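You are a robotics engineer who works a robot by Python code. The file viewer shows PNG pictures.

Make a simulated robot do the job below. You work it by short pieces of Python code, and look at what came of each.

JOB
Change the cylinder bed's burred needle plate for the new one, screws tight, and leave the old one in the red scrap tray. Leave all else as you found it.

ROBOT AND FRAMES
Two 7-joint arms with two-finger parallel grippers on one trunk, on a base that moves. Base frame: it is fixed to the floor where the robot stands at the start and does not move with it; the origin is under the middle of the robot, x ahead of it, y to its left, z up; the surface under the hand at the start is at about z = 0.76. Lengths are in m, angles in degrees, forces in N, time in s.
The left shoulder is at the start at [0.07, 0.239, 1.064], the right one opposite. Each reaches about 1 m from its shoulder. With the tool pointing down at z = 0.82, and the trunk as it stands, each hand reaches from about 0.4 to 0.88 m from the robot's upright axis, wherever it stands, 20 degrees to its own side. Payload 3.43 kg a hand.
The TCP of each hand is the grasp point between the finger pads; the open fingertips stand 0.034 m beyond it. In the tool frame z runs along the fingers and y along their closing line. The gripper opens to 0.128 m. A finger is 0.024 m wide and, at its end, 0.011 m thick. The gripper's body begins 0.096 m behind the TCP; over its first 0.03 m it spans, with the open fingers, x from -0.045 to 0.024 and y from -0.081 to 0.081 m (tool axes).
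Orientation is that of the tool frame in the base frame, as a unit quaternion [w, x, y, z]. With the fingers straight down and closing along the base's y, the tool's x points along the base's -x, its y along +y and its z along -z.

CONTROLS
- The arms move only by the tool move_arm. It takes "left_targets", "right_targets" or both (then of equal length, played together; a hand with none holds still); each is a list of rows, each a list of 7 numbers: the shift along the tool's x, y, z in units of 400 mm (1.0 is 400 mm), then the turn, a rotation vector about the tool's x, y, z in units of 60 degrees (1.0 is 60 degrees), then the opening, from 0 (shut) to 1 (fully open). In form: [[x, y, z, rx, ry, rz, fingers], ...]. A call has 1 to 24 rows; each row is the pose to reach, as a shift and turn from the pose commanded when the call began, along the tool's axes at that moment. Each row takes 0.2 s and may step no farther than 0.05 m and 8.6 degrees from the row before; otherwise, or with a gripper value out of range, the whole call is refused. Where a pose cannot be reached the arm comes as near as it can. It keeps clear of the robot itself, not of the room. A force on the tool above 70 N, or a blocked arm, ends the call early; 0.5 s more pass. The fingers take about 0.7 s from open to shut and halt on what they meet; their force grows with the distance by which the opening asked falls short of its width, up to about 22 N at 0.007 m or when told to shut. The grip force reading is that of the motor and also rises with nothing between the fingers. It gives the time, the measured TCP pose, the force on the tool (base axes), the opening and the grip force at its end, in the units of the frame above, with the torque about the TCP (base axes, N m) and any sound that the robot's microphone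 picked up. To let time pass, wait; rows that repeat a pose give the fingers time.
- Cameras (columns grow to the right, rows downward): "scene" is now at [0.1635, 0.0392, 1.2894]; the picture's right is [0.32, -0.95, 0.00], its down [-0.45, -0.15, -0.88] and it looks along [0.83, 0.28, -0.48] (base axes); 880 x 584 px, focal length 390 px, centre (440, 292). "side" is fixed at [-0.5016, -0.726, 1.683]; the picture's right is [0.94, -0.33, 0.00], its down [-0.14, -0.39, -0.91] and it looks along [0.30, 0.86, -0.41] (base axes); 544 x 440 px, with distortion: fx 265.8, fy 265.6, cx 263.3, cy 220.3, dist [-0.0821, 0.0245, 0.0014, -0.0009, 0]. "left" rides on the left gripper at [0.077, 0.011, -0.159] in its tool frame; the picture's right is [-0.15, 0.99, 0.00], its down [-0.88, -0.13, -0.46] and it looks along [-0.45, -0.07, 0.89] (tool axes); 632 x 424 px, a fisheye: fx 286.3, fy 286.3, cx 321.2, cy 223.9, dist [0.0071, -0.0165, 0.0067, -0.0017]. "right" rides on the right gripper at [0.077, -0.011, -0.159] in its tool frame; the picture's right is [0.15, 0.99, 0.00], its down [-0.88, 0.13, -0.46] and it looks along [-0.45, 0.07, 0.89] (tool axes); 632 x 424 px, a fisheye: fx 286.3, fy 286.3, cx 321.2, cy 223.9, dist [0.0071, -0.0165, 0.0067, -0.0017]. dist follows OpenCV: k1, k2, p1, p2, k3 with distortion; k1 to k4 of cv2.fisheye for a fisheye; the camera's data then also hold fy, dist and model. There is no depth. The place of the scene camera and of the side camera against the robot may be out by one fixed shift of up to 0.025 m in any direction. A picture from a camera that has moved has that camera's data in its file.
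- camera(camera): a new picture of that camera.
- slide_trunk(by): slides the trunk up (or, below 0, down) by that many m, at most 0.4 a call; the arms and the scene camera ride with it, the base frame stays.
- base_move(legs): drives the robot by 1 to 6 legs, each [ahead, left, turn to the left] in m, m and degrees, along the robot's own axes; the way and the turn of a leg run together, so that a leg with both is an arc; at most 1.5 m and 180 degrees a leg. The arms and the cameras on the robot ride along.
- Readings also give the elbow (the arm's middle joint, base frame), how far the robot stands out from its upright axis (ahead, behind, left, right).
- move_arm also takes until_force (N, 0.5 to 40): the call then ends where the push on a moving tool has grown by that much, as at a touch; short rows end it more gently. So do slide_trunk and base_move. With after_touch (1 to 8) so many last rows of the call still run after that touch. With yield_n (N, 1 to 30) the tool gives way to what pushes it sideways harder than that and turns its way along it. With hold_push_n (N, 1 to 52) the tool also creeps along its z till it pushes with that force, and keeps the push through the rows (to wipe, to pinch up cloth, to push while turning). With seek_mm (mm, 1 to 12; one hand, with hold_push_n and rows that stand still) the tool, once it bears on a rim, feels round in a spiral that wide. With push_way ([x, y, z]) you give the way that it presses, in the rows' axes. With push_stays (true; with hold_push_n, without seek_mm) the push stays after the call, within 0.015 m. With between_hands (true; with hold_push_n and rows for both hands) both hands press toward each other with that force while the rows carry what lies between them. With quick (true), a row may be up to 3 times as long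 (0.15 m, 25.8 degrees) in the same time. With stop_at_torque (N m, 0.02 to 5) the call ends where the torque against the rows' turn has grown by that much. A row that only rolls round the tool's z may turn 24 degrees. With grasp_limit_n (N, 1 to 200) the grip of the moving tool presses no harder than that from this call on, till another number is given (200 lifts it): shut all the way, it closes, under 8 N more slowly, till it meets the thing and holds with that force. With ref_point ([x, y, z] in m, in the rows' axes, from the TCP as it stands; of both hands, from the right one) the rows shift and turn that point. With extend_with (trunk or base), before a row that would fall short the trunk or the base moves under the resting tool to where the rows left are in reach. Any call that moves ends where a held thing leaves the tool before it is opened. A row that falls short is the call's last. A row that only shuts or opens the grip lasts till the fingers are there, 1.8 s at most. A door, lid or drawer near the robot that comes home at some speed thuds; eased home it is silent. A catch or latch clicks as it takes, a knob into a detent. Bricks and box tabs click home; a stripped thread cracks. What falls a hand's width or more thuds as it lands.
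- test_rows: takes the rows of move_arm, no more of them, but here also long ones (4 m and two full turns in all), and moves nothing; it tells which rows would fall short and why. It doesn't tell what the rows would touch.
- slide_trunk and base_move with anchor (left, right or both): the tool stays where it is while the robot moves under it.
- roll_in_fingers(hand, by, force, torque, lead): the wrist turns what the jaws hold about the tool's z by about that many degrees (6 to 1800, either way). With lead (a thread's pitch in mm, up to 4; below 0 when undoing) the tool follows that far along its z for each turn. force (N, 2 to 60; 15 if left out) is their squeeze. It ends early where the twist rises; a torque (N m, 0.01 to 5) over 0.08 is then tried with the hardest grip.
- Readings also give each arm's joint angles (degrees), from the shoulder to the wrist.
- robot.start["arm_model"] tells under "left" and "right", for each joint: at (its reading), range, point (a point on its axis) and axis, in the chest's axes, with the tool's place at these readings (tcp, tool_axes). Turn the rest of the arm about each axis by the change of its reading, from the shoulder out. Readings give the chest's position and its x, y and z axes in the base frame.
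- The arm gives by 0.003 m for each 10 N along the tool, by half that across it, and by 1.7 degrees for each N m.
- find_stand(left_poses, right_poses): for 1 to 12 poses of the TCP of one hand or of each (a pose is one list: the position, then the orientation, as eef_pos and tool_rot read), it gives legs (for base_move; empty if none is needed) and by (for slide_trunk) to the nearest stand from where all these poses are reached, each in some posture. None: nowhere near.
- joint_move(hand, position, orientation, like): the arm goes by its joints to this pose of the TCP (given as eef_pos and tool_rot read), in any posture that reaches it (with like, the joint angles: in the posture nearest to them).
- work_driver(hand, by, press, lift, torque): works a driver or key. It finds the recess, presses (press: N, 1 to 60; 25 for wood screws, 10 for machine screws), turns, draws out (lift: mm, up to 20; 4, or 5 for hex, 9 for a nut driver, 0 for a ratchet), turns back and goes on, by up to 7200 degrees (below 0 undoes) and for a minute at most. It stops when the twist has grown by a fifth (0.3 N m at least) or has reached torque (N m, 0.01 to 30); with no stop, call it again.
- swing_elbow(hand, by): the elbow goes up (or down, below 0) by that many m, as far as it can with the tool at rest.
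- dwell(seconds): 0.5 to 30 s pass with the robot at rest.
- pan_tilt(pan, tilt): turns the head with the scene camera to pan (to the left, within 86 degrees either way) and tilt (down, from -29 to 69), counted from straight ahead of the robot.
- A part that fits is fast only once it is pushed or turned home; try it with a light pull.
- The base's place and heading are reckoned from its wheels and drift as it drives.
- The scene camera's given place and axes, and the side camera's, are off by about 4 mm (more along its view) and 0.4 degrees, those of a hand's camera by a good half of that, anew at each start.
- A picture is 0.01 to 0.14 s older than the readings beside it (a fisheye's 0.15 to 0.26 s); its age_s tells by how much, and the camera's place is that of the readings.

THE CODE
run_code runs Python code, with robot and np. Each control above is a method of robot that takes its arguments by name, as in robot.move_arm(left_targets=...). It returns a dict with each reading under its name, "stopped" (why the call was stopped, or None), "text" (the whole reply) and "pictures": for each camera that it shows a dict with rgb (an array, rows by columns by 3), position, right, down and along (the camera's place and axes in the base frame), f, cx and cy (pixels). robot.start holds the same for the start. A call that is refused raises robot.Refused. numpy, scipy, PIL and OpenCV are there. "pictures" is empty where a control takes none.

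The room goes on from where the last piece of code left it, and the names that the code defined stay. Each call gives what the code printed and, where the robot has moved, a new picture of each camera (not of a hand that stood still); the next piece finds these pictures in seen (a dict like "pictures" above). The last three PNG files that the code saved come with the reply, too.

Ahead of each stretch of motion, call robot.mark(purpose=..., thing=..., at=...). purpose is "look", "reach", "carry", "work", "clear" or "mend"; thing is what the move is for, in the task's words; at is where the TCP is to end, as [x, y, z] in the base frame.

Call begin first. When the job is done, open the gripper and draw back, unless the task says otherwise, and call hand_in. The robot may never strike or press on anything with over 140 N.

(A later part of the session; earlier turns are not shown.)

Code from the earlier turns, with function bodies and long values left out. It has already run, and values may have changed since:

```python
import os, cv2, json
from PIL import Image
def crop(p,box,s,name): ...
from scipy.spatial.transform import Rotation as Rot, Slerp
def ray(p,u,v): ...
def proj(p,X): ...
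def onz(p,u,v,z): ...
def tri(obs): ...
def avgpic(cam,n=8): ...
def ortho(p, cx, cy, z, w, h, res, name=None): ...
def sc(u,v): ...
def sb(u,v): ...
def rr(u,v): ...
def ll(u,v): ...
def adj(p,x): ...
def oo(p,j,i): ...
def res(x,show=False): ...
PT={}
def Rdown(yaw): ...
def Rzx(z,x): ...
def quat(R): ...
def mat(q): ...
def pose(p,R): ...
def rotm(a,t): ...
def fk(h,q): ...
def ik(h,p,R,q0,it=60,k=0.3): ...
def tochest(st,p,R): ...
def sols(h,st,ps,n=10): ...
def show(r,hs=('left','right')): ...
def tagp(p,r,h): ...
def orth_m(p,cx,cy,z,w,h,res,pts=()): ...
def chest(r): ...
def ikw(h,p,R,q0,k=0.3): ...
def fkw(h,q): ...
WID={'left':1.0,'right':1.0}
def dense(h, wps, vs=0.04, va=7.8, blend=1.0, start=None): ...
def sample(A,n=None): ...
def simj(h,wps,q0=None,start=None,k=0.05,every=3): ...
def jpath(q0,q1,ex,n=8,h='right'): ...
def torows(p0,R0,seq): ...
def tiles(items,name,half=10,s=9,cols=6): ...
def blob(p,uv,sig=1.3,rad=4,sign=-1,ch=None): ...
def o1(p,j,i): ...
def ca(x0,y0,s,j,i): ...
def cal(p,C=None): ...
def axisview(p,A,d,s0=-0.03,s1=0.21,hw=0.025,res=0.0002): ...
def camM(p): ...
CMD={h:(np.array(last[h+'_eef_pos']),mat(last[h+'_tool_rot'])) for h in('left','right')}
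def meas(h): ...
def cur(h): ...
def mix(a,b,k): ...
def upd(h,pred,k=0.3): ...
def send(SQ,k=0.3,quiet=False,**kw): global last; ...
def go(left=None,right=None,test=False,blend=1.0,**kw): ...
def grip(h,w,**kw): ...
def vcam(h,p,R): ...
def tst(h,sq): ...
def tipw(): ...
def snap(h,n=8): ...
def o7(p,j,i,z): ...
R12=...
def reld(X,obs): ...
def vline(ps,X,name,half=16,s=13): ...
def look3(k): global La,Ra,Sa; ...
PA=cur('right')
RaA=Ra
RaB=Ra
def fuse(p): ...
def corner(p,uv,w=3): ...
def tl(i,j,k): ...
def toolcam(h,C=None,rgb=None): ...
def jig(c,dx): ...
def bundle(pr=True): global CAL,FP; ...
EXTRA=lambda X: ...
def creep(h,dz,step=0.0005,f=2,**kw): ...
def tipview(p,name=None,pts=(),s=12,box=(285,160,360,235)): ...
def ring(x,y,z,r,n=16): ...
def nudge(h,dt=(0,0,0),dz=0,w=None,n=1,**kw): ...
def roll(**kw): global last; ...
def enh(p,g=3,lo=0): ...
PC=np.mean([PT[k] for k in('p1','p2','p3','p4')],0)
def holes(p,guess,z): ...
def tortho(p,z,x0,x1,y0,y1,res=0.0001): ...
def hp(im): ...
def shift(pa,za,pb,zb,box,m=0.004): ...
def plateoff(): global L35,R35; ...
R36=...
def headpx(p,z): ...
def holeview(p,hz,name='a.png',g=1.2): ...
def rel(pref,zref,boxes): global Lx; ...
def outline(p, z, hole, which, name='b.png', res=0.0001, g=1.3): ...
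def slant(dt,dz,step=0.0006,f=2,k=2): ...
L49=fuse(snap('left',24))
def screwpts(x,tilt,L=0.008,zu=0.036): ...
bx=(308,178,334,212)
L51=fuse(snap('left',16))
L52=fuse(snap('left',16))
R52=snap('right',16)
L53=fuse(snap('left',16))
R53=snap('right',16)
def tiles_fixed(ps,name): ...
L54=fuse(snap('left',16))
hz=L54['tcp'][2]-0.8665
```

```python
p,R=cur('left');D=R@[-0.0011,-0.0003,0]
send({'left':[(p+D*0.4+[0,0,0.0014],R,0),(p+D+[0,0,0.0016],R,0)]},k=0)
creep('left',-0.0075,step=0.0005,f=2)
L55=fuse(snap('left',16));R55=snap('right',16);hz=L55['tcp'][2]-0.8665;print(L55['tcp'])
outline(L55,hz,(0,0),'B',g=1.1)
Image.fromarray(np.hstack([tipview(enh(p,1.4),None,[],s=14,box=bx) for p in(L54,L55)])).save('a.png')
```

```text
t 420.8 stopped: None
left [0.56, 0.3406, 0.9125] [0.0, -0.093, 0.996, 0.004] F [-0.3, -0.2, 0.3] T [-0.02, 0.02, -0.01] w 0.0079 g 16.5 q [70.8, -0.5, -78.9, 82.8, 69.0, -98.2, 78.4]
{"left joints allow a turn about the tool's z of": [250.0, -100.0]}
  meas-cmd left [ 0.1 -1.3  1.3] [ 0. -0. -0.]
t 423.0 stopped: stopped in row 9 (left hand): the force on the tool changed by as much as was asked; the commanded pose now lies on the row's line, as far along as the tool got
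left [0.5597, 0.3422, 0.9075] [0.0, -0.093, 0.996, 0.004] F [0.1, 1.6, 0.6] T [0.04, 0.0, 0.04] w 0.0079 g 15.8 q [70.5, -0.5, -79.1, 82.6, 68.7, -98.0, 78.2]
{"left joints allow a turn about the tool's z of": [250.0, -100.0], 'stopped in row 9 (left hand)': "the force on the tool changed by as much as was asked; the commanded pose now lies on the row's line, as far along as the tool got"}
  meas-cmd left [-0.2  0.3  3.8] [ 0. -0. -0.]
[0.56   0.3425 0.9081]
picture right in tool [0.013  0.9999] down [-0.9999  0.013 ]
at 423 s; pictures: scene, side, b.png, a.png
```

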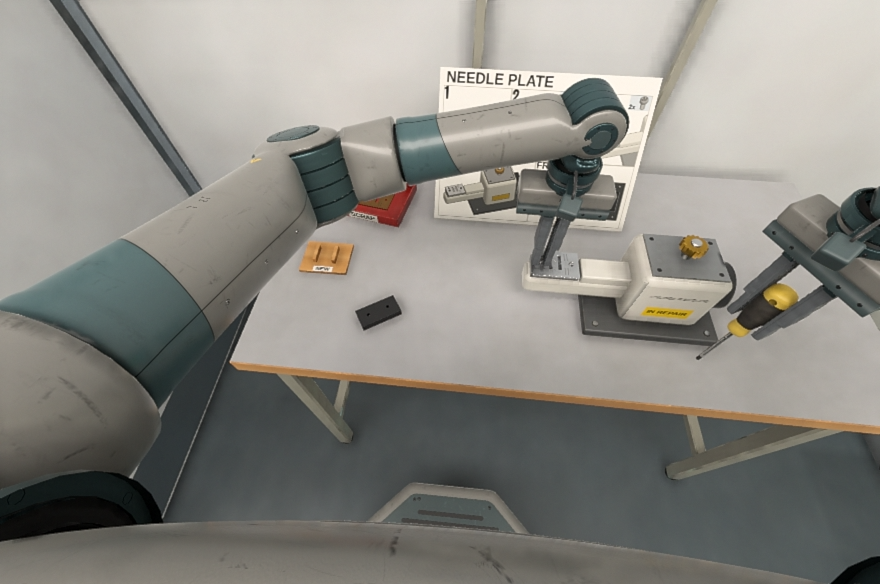

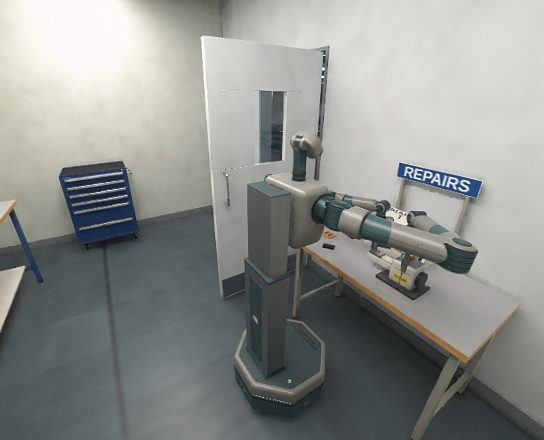

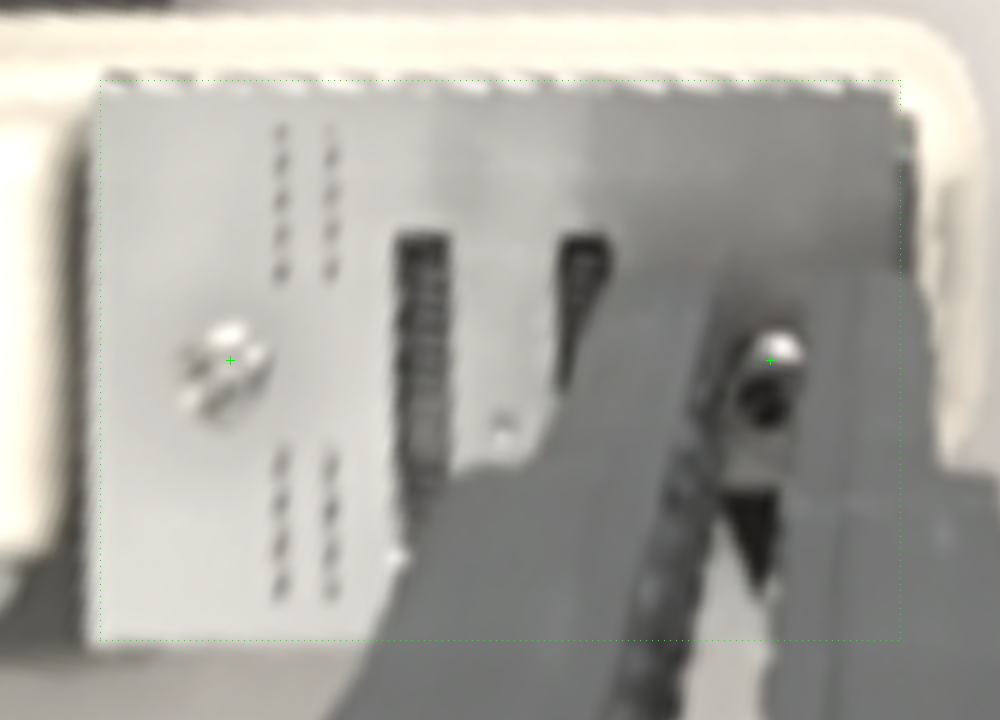

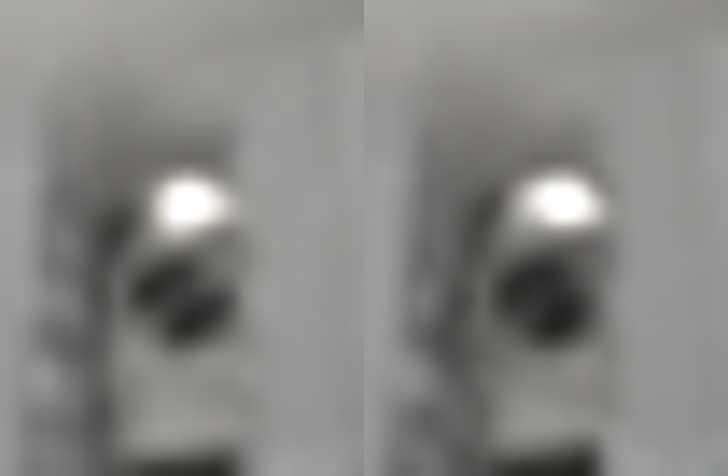

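```python
robot.mark(purpose='work',thing='outer needle plate screw',at=[0.56,0.342,0.9036])
roll(by=1750,lead=0.8,force=15)
L56=fuse(snap('left',16));R56=snap('right',16);print(L56['tcp']);z=L56['tcp'][2]-0.8665
tipview(L56,'a.png',ring(0,0,0.0337,.0045));outline(L56,z,(0,0),'B',g=1.1)
tiles_fixed((R36,R56),'c.png')
```

```text
t 481.9 stopped: None
left [0.5592, 0.3413, 0.9043] [-0.004, 0.938, -0.345, 0.003] F [-0.2, 0.6, 0.6] T [-0.01, 0.0, 0.04] w 0.0147 g 0.2 q [72.7, 0.0, -82.8, 82.8, 71.1, -94.8, -151.7]
{'left_mean force': [0.15, -0.25, 0.24], 'right_mean force': [0.23, -0.04, -0.76], 'fingers rolled': 1670.0, 'strokes': 10}
, tilt: [5.1, 56.1]
fingers rolled: 1670.0
strokes: 10
[0.5591 0.3419 0.9041]
picture right in tool [-0.7863 -0.6179] down [ 0.6179 -0.7863]
at 482 s; pictures: scene, left, side, a.png, b.png, c.png
```

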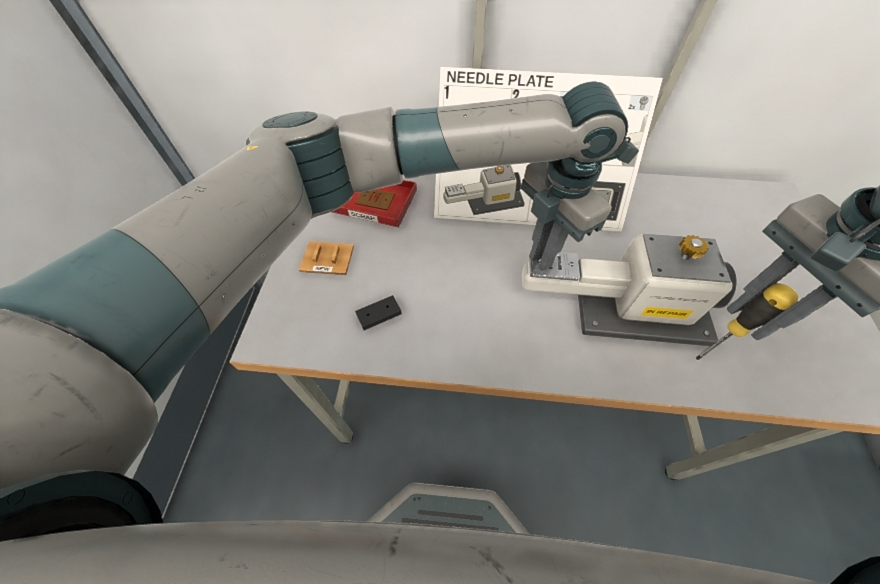

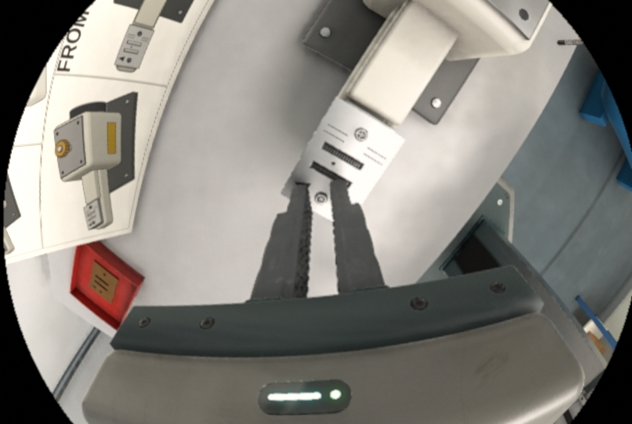

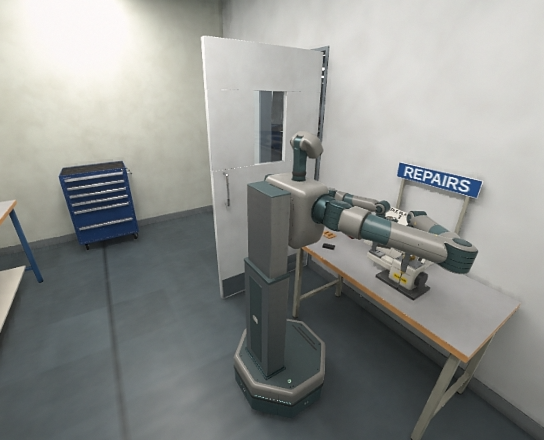

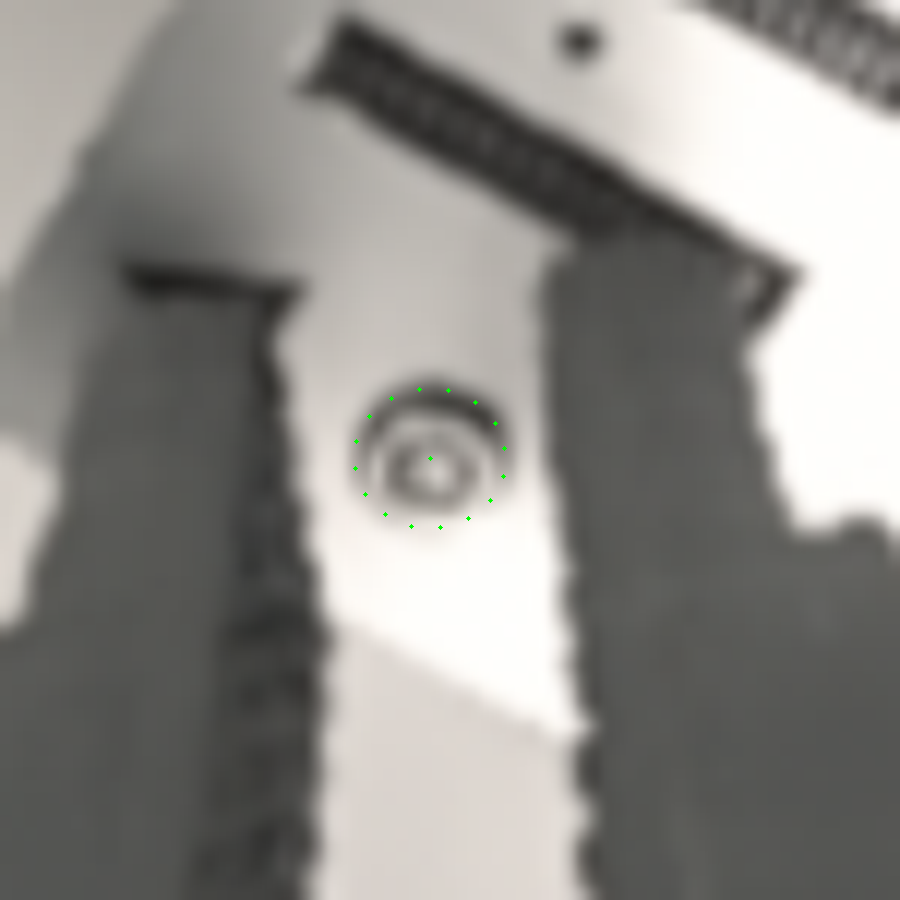

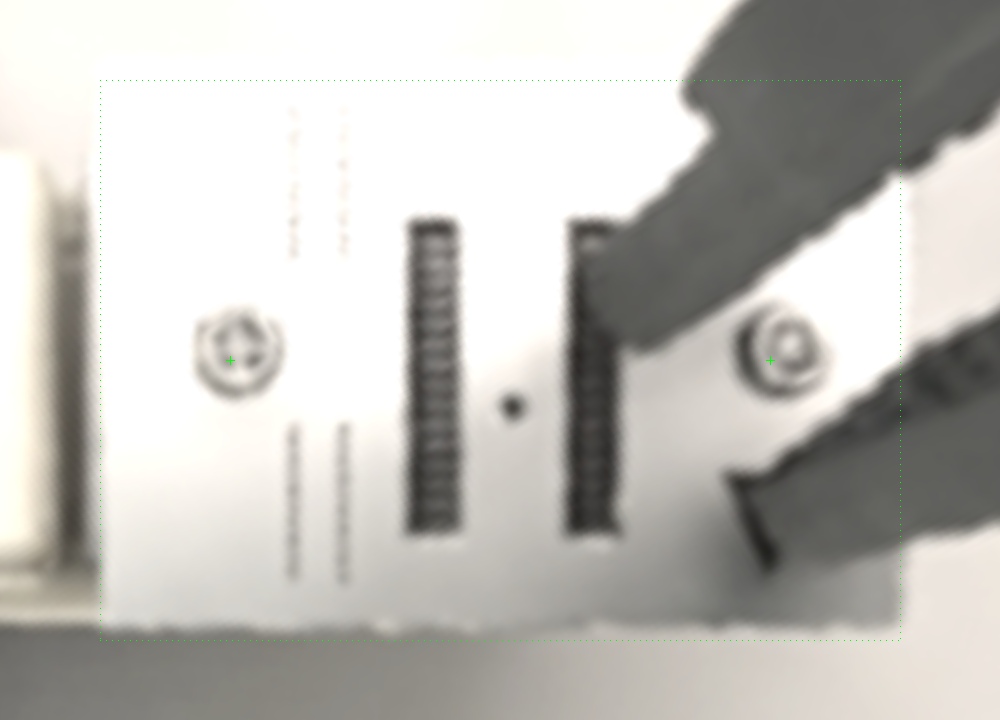

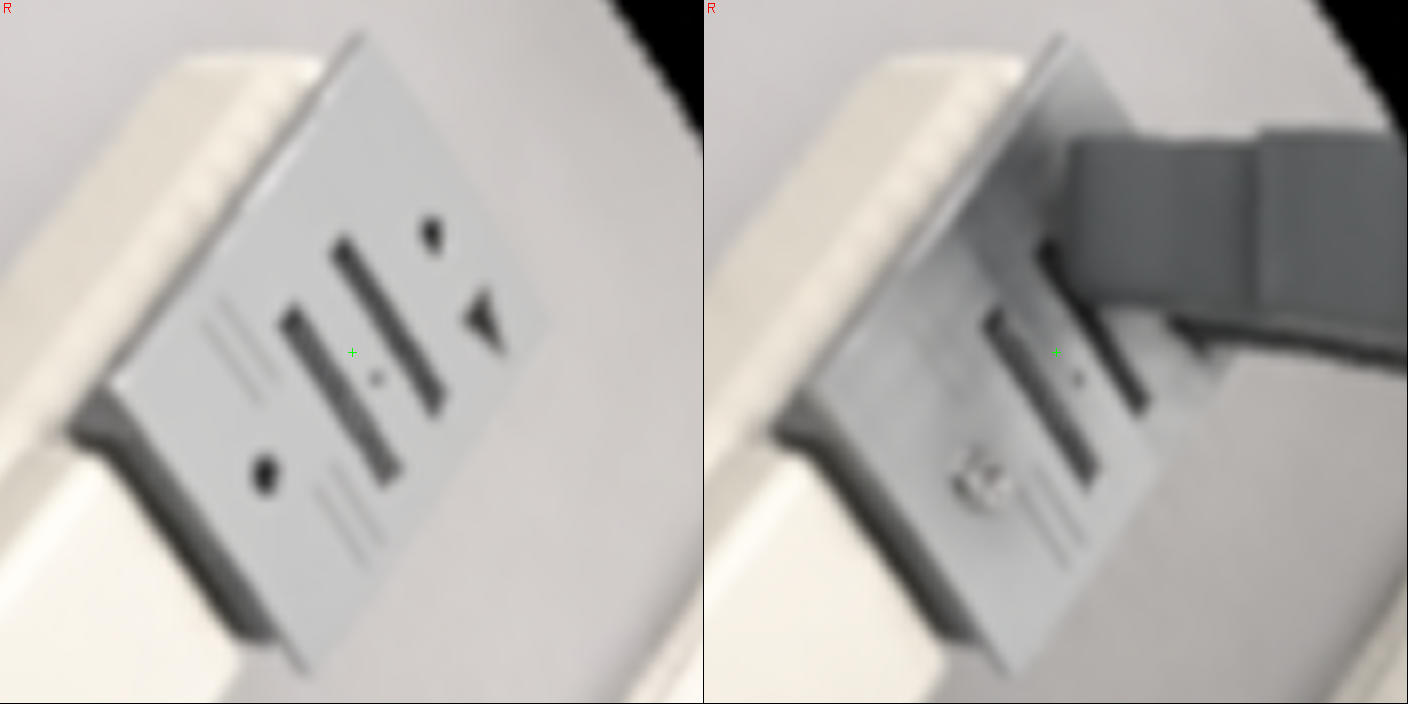

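```python
LW2=(np.array([0.47,0.60,0.95]),Rdown(-160));print(proj(vcam('left',*LW2),[PT['sA'],PT['sB'],PT['sA']+[0,0,.05]]))
p,R=cur('left');wl=[(p+[0,0,0.025],R,WID['left']*.128,0.012),(p+[-0.02,0.06,0.045],None,0.025),(*LW2,0.025)]
p,R=cur('right');PA2=PA[0]+[-0.0003,0,0.003]
wr=[(p+[0,0.02,0.09],R,0),([0.53,0.22,1.09],Rdown(-62),0),(PA2+[0,-0.005,0.03],PA[1],0),(PA2,PA[1],0,0.012)]
sr=sample(dense('right',wr,vs=0.022,blend=1.4));sl=sample(dense('left',wl));print(len(sr),len(sl))
k=4;n=max(k+len(sr),len(sl));sr=[(*cur('right'),0)]*k+sr;sl+=[sl[-1]]*(n-len(sl));sr+=[sr[-1]]*(n-len(sr))
print(n,min(np.linalg.norm((a[0]-b[0])[:2]) for a,b in zip(sl,sr)));print(np.array([a[0]-[0,0,.163] for a in sr[::2]]).round(3))
if go(right=wr,test=True) and go(left=wl,test=True):
    robot.mark(purpose='carry',thing='screwdriver',at=list(PA2))
    send({'left':sl,'right':sr})
    def look4(k):
        global Ra,La,Sa
        Ra=fuse(snap('right',16));La=fuse(snap('left',16));Sa=snap('scene',16)
        tri_=np.array([0.5763,0.3452,0.8665])
        offs=[blob(p,proj(cal(p),tri_),2.0,3)-proj(cal(p),tri_) for p in(Ra,La)]+[np.zeros(2)];print(offs)
        vline(list(zip((Ra,La,Sa),offs)),PT[k],'a.png')
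    look4('sA')
    Image.fromarray(np.hstack([cv2.resize(p['rgb'][90:190,285:375],None,fx=8,fy=8,interpolation=cv2.INTER_CUBIC) for p in(RaA,Ra)])).save('b.png')
```

```text
[[590.8439 164.488 ]
 [565.8914 158.9349]
 [619.2621 179.2652]]
21 14
25 0.2962902269734862
[[0.485 0.054 0.807]
 [0.485 0.054 0.807]
 [0.485 0.055 0.809]
 [0.485 0.062 0.839]
 [0.485 0.071 0.879]
 [0.492 0.098 0.902]
 [0.504 0.137 0.91 ]
 [0.517 0.177 0.918]
 [0.53  0.216 0.925]
 [0.55  0.25  0.918]
 [0.569 0.279 0.905]
 [0.572 0.286 0.885]
 [0.572 0.287 0.878]]
13 rows: right hand would fall short: row 10, 11, 12, 13 (row 10: the arm would meet the other arm; short by 0.004 m and 0.0 degrees; the last pose is in reach with the trunk moved by -0.05 m; with extend_with the robot looks for a place from which the rows are in reach)
at 482 s; pictures: scene, side
```

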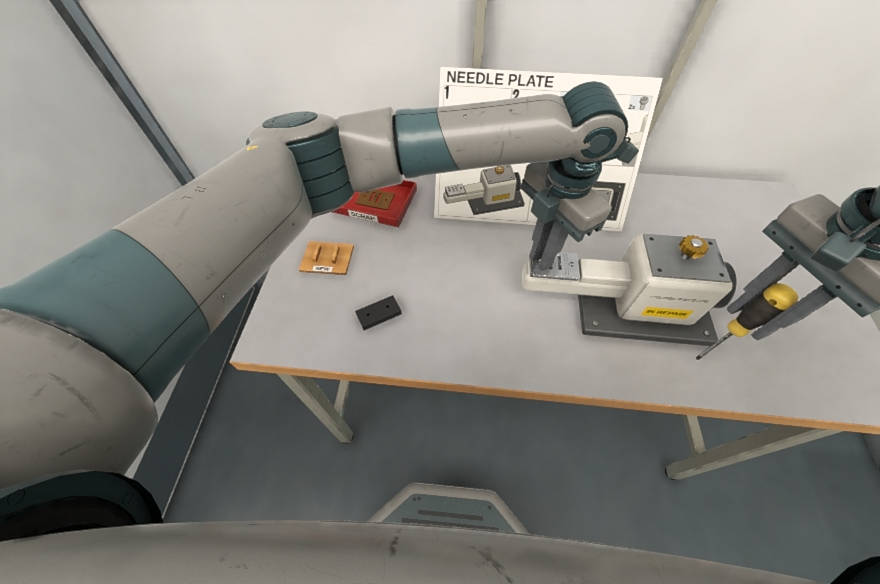

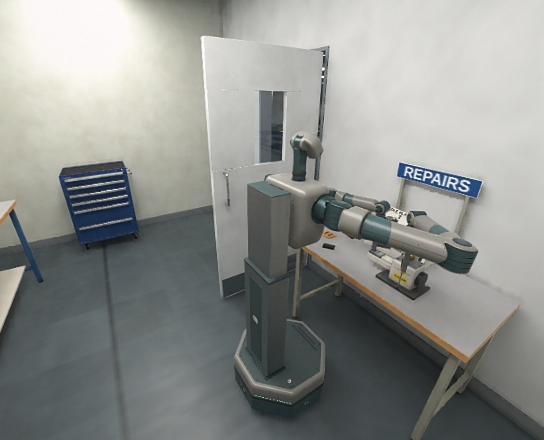

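```python
wr=[(p+[-0.005,0.02,0.1],R,0),([0.52,0.22,1.10],Rdown(-62),0),(PA2+[0,-0.005,0.03],PA[1],0),(PA2,PA[1],0,0.012)]
sr=sample(dense('right',wr,vs=0.025,blend=1.4));sl=sample(dense('left',wl))
k=3;n=max(k+len(sr),len(sl));sr=[(*cur('right'),0)]*k+sr;sl+=[sl[-1]]*(n-len(sl));sr+=[sr[-1]]*(n-len(sr))
print(n,min(np.linalg.norm((a[0]-b[0])[:2]) for a,b in zip(sl,sr)))
def look4(k):
    global Ra,La,Sa
    Ra=fuse(snap('right',16));La=fuse(snap('left',16));Sa=snap('scene',16)
    tri_=np.array([0.5763,0.3452,0.8665])
    offs=[blob(p,proj(cal(p),tri_),2.0,3)-proj(cal(p),tri_) for p in(Ra,La)]+[np.zeros(2)];print(offs)
    vline(list(zip((Ra,La,Sa),offs)),PT[k],'a.png')
t=robot.test_rows(left_targets=torows(*cur('left'),sl[:24]),right_targets=torows(*cur('right'),sr[:24]))['text'];print(t)
if 'every row' in t:
    robot.mark(purpose='carry',thing='screwdriver',at=list(PA2))
    send({'left':sl,'right':sr})
    look4('sA')
    Image.fromarray(np.hstack([cv2.resize(p['rgb'][90:190,285:375],None,fx=8,fy=8,interpolation=cv2.INTER_CUBIC) for p in(RaA,Ra)])).save('b.png')
```

```text
23 0.2962902269734862
every row is in reach
t 487.6 stopped: None
left [0.4699, 0.5992, 0.9505] [-0.001, 0.985, 0.174, 0.0] F [-0.1, 0.7, -0.8] T [-0.04, 0.05, -0.02] w 0.0236 g 0.0 q [72.1, 35.8, -75.8, 114.7, 77.9, -99.2, -96.2]
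right [0.5706, 0.2871, 1.041] [-0.002, 0.56, 0.828, 0.001] F [-0.2, 0.2, -0.4] T [-0.01, -0.04, -0.01] w 0.0329 g 21.8 q [88.5, 39.0, -82.9, 109.7, -89.1, 95.8, -28.9]
{"left joints allow a turn about the tool's z of": [70.0, -270.0], "right joints allow a turn about the tool's z of": [200.0, -140.0]}
  meas-cmd left [-0.1 -0.8  0.5] [0.11 0.02 0.04]
  meas-cmd right [-1.3 -0.3  0.2] [ 0.03  0.01 -0.23]
[array([-2.75 , -0.125]), array([0.875, 2.625]), array([0., 0.])]
at 488 s; pictures: scene, right, left, side, a.png, b.png
```

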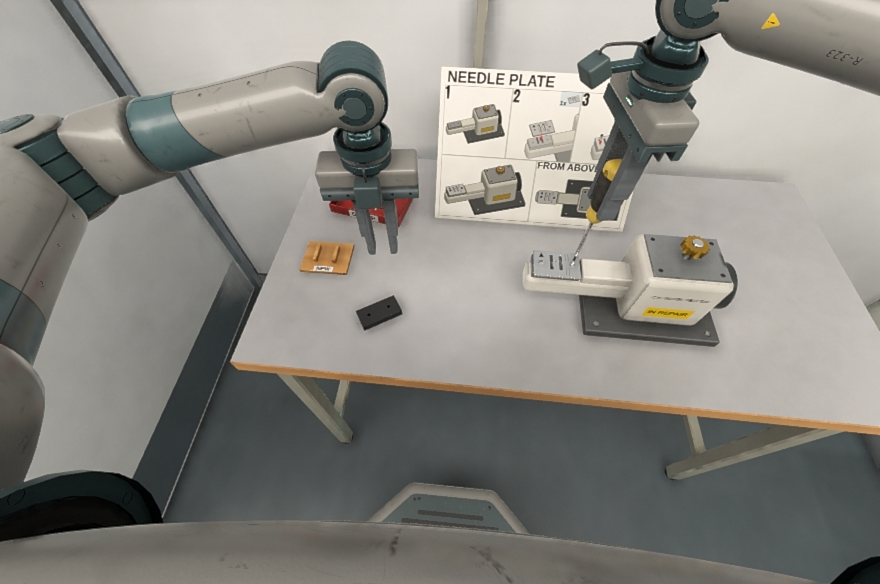

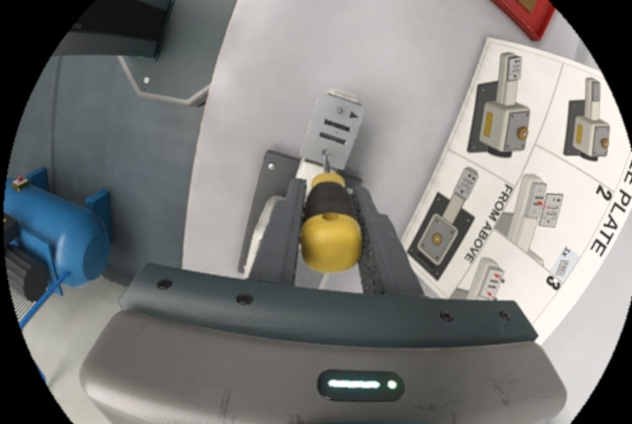

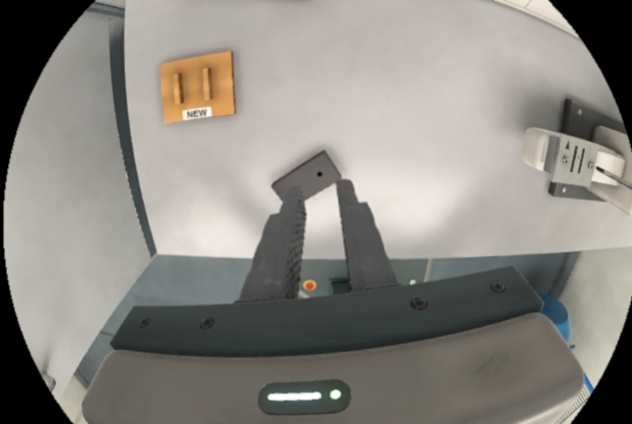

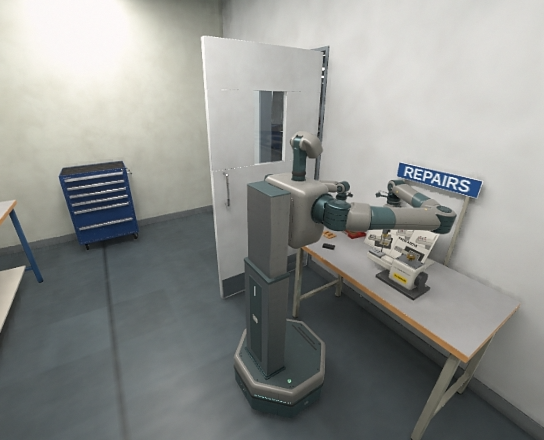

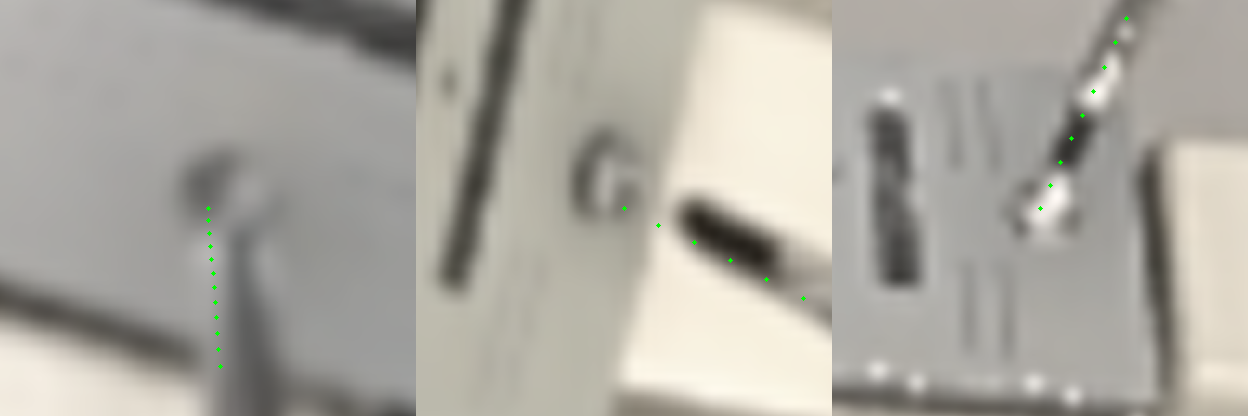

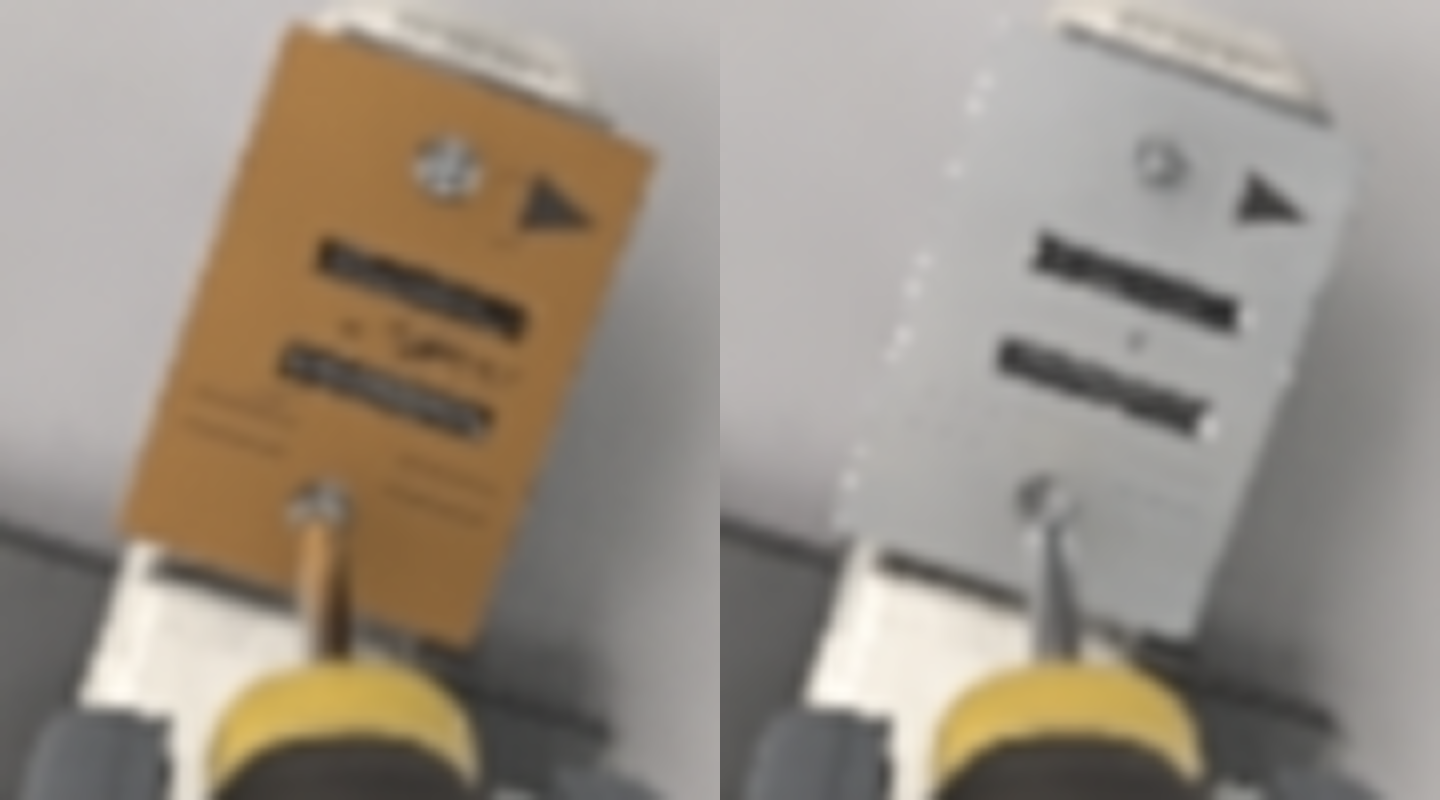

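```python
PA3=cur('right');La0=La
robot.mark(purpose='work',thing='inner needle plate screw',at=list(PA3[0]-[0,0,0.01]))
r=robot.work_driver(hand='right',by=1080,press=10,lift=4);last=r;show(r,['right']);print(r['text'].split('head pan')[1]);CMD['right']=meas('right')
look4('sA')
```

```text
t 518.2 stopped: the twist has grown
right [0.5711, 0.2876, 1.0302] [-0.005, 0.987, -0.161, -0.008] F [-0.2, -0.2, 0.8] T [0.03, -0.03, -0.04] w 0.0331 g 21.7 q [81.6, 38.2, -75.4, 109.6, -92.5, 100.4, 101.1]
{'turned': 292.0}
, tilt: [5.1, 56.1]
turned: 292.0
stopped: the twist has grown
[array([1.   , 1.875]), array([0.5  , 2.125]), array([0., 0.])]
at 518 s; pictures: scene, right, side, a.png
```

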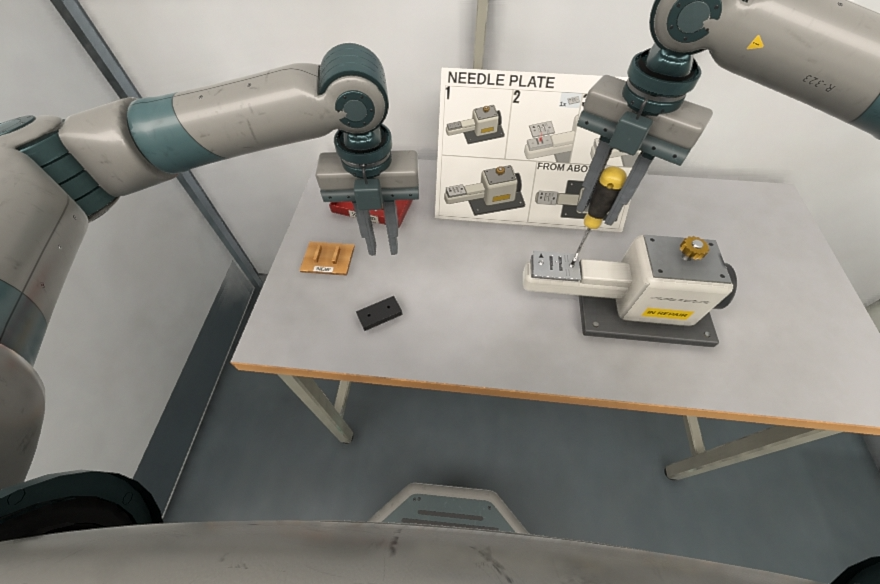

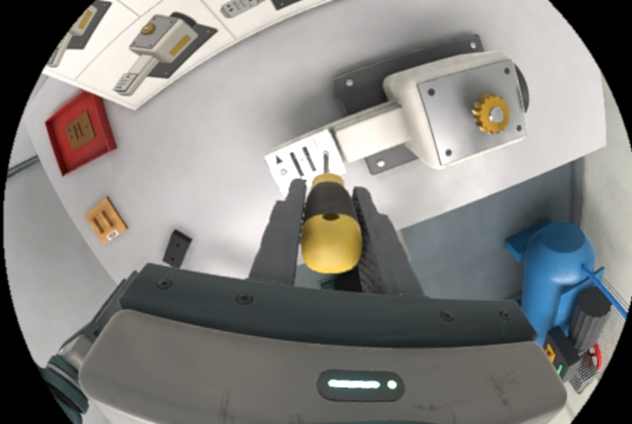

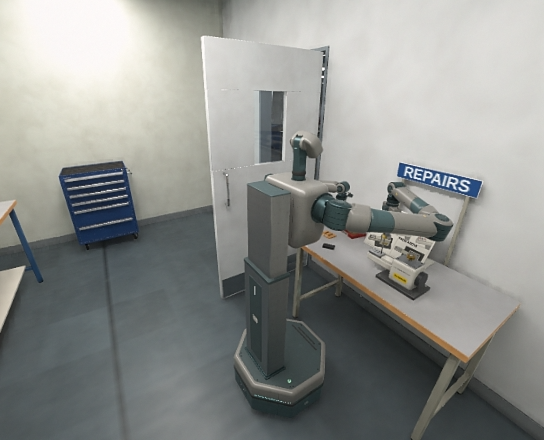

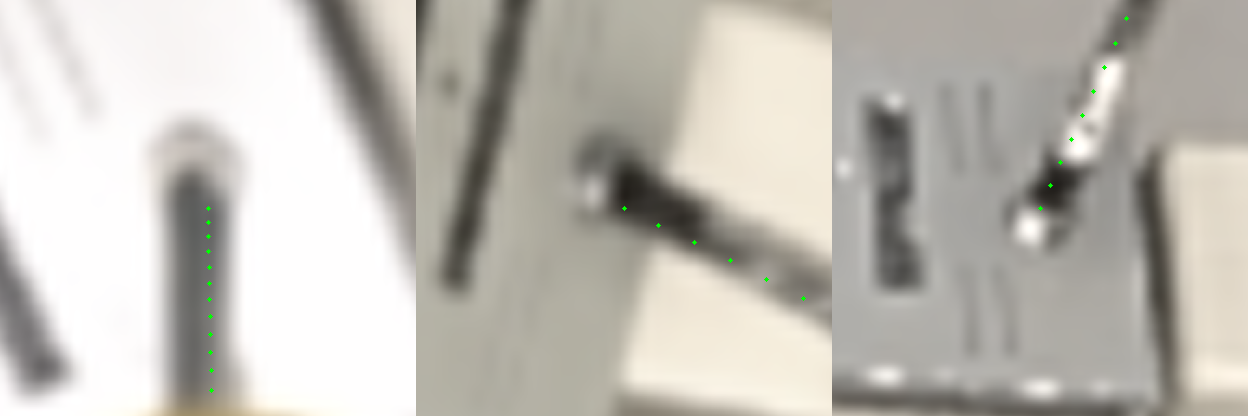

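```python
def nip(tq=0.45,n=18,st=1.5,push=18):
    global last
    p0,R0=meas('right')
    rows=[[0,0,0,0,0,0,0]]*4+[[0,0,0,0,0,st*(i+1)/60,0] for i in range(n)]
    r=robot.move_arm(right_targets=rows,hold_push_n=push,stop_at_torque=tq);last=r;show(r,['right']);CMD['right']=meas('right')
    p,R=meas('right');print('turned',np.degrees(Rot.from_matrix(R0.T@R).as_rotvec()),'moved',(p-p0)*1000);print(r['text'].split('head pan')[1])
Rb_=Ra
nip()
look4('sA')
Image.fromarray(np.hstack([cv2.resize(p['rgb'][130:290,280:380],None,fx=5,fy=5,interpolation=cv2.INTER_CUBIC) for p in(R12,Rb_,Ra)])).save('b.png')
```

```text
t 522.8 stopped: stopped in row 17 (right hand): the torque grew by the amount asked; the commanded pose is now the measured one
right [0.5722, 0.2887, 1.0309] [-0.001, 0.956, -0.293, -0.011] F [-0.8, -1.1, 0.5] T [0.04, 0.25, 0.02] w 0.0331 g 21.6 q [81.3, 37.8, -74.9, 109.0, -92.5, 101.1, 116.4]
{"right joints allow a turn about the tool's z of": [50.0, -280.0], 'stopped in row 17 (right hand)': 'the torque grew by the amount asked; the commanded pose is now the measured one'}
turned [-0.3701 -0.219  15.5538] moved [1.1 1.1 0.7]
, tilt: [5.1, 56.1]
stopped in row 17 (right hand): the torque grew by the amount asked; the commanded pose is now the measured one
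[array([1.  , 1.25]), array([0.5 , 1.25]), array([0., 0.])]
at 523 s; pictures: scene, right, side, a.png, b.png
```

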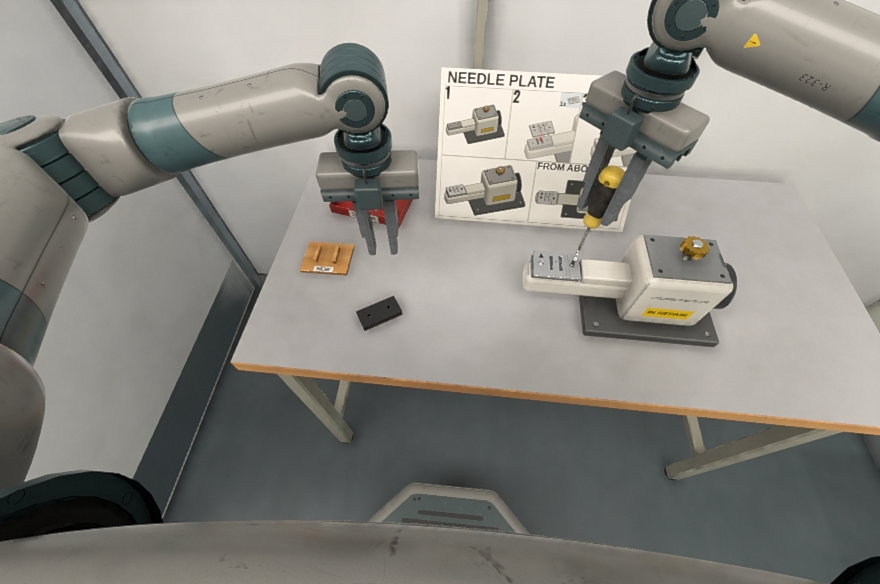

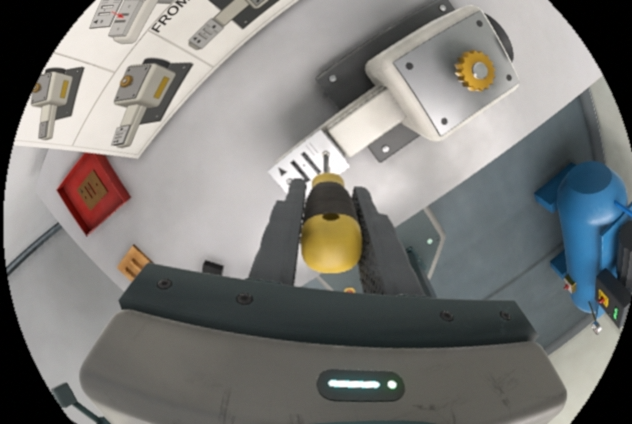

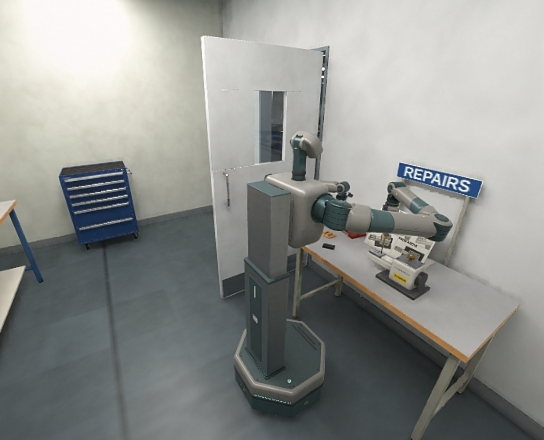

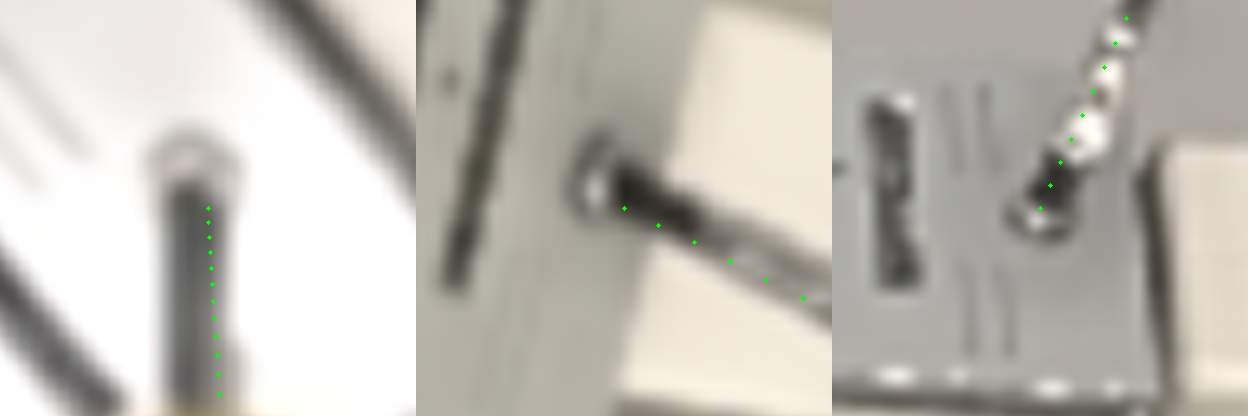

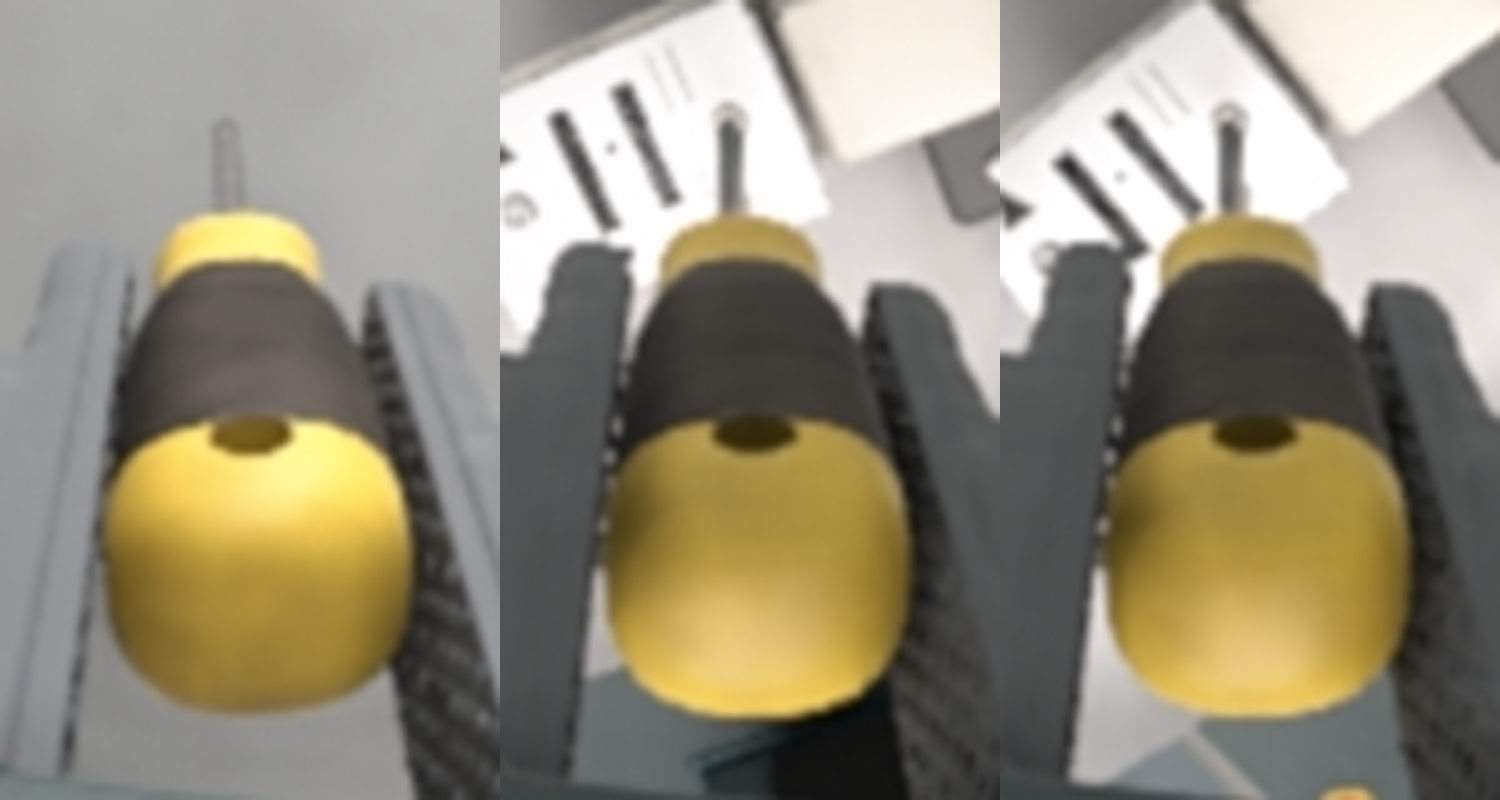

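```python
p,R=cur('right');PB3=PA3[0]+PT['sB']-PT['sA']+[-0.0002,0.0006,-0.0015]
robot.mark(purpose='work',thing='outer needle plate screw',at=list(PB3))
go(right=[(p+[0,0,0.016],R,0,0.008),(PB3+[0,0,0.008],PA3[1],0),(PB3,PA3[1],0,0.008)],blend=0.6)
look4('sB')
Image.fromarray(np.hstack([cv2.resize(p['rgb'][120:190,290:360],None,fx=10,fy=10,interpolation=cv2.INTER_CUBIC) for p in(RaB,Ra)])).save('b.png')
```

```text
t 528.1 stopped: None
right [0.5591, 0.3414, 1.0395] [0.005, 0.559, 0.829, 0.004] F [-0.6, 0.8, 0.3] T [-0.04, 0.0, -0.01] w 0.0331 g 21.9 q [85.8, 31.8, -79.7, 108.7, -91.8, 98.6, -23.4]
{"right joints allow a turn about the tool's z of": [190.0, -140.0]}
  meas-cmd right [-1.6  0.7  0.2] [-0.14 -0.85 -0.  ]
[array([-1.625,  0.25 ]), array([0.375, 2.25 ]), array([0., 0.])]
at 528 s; pictures: scene, right, side, a.png, b.png
```

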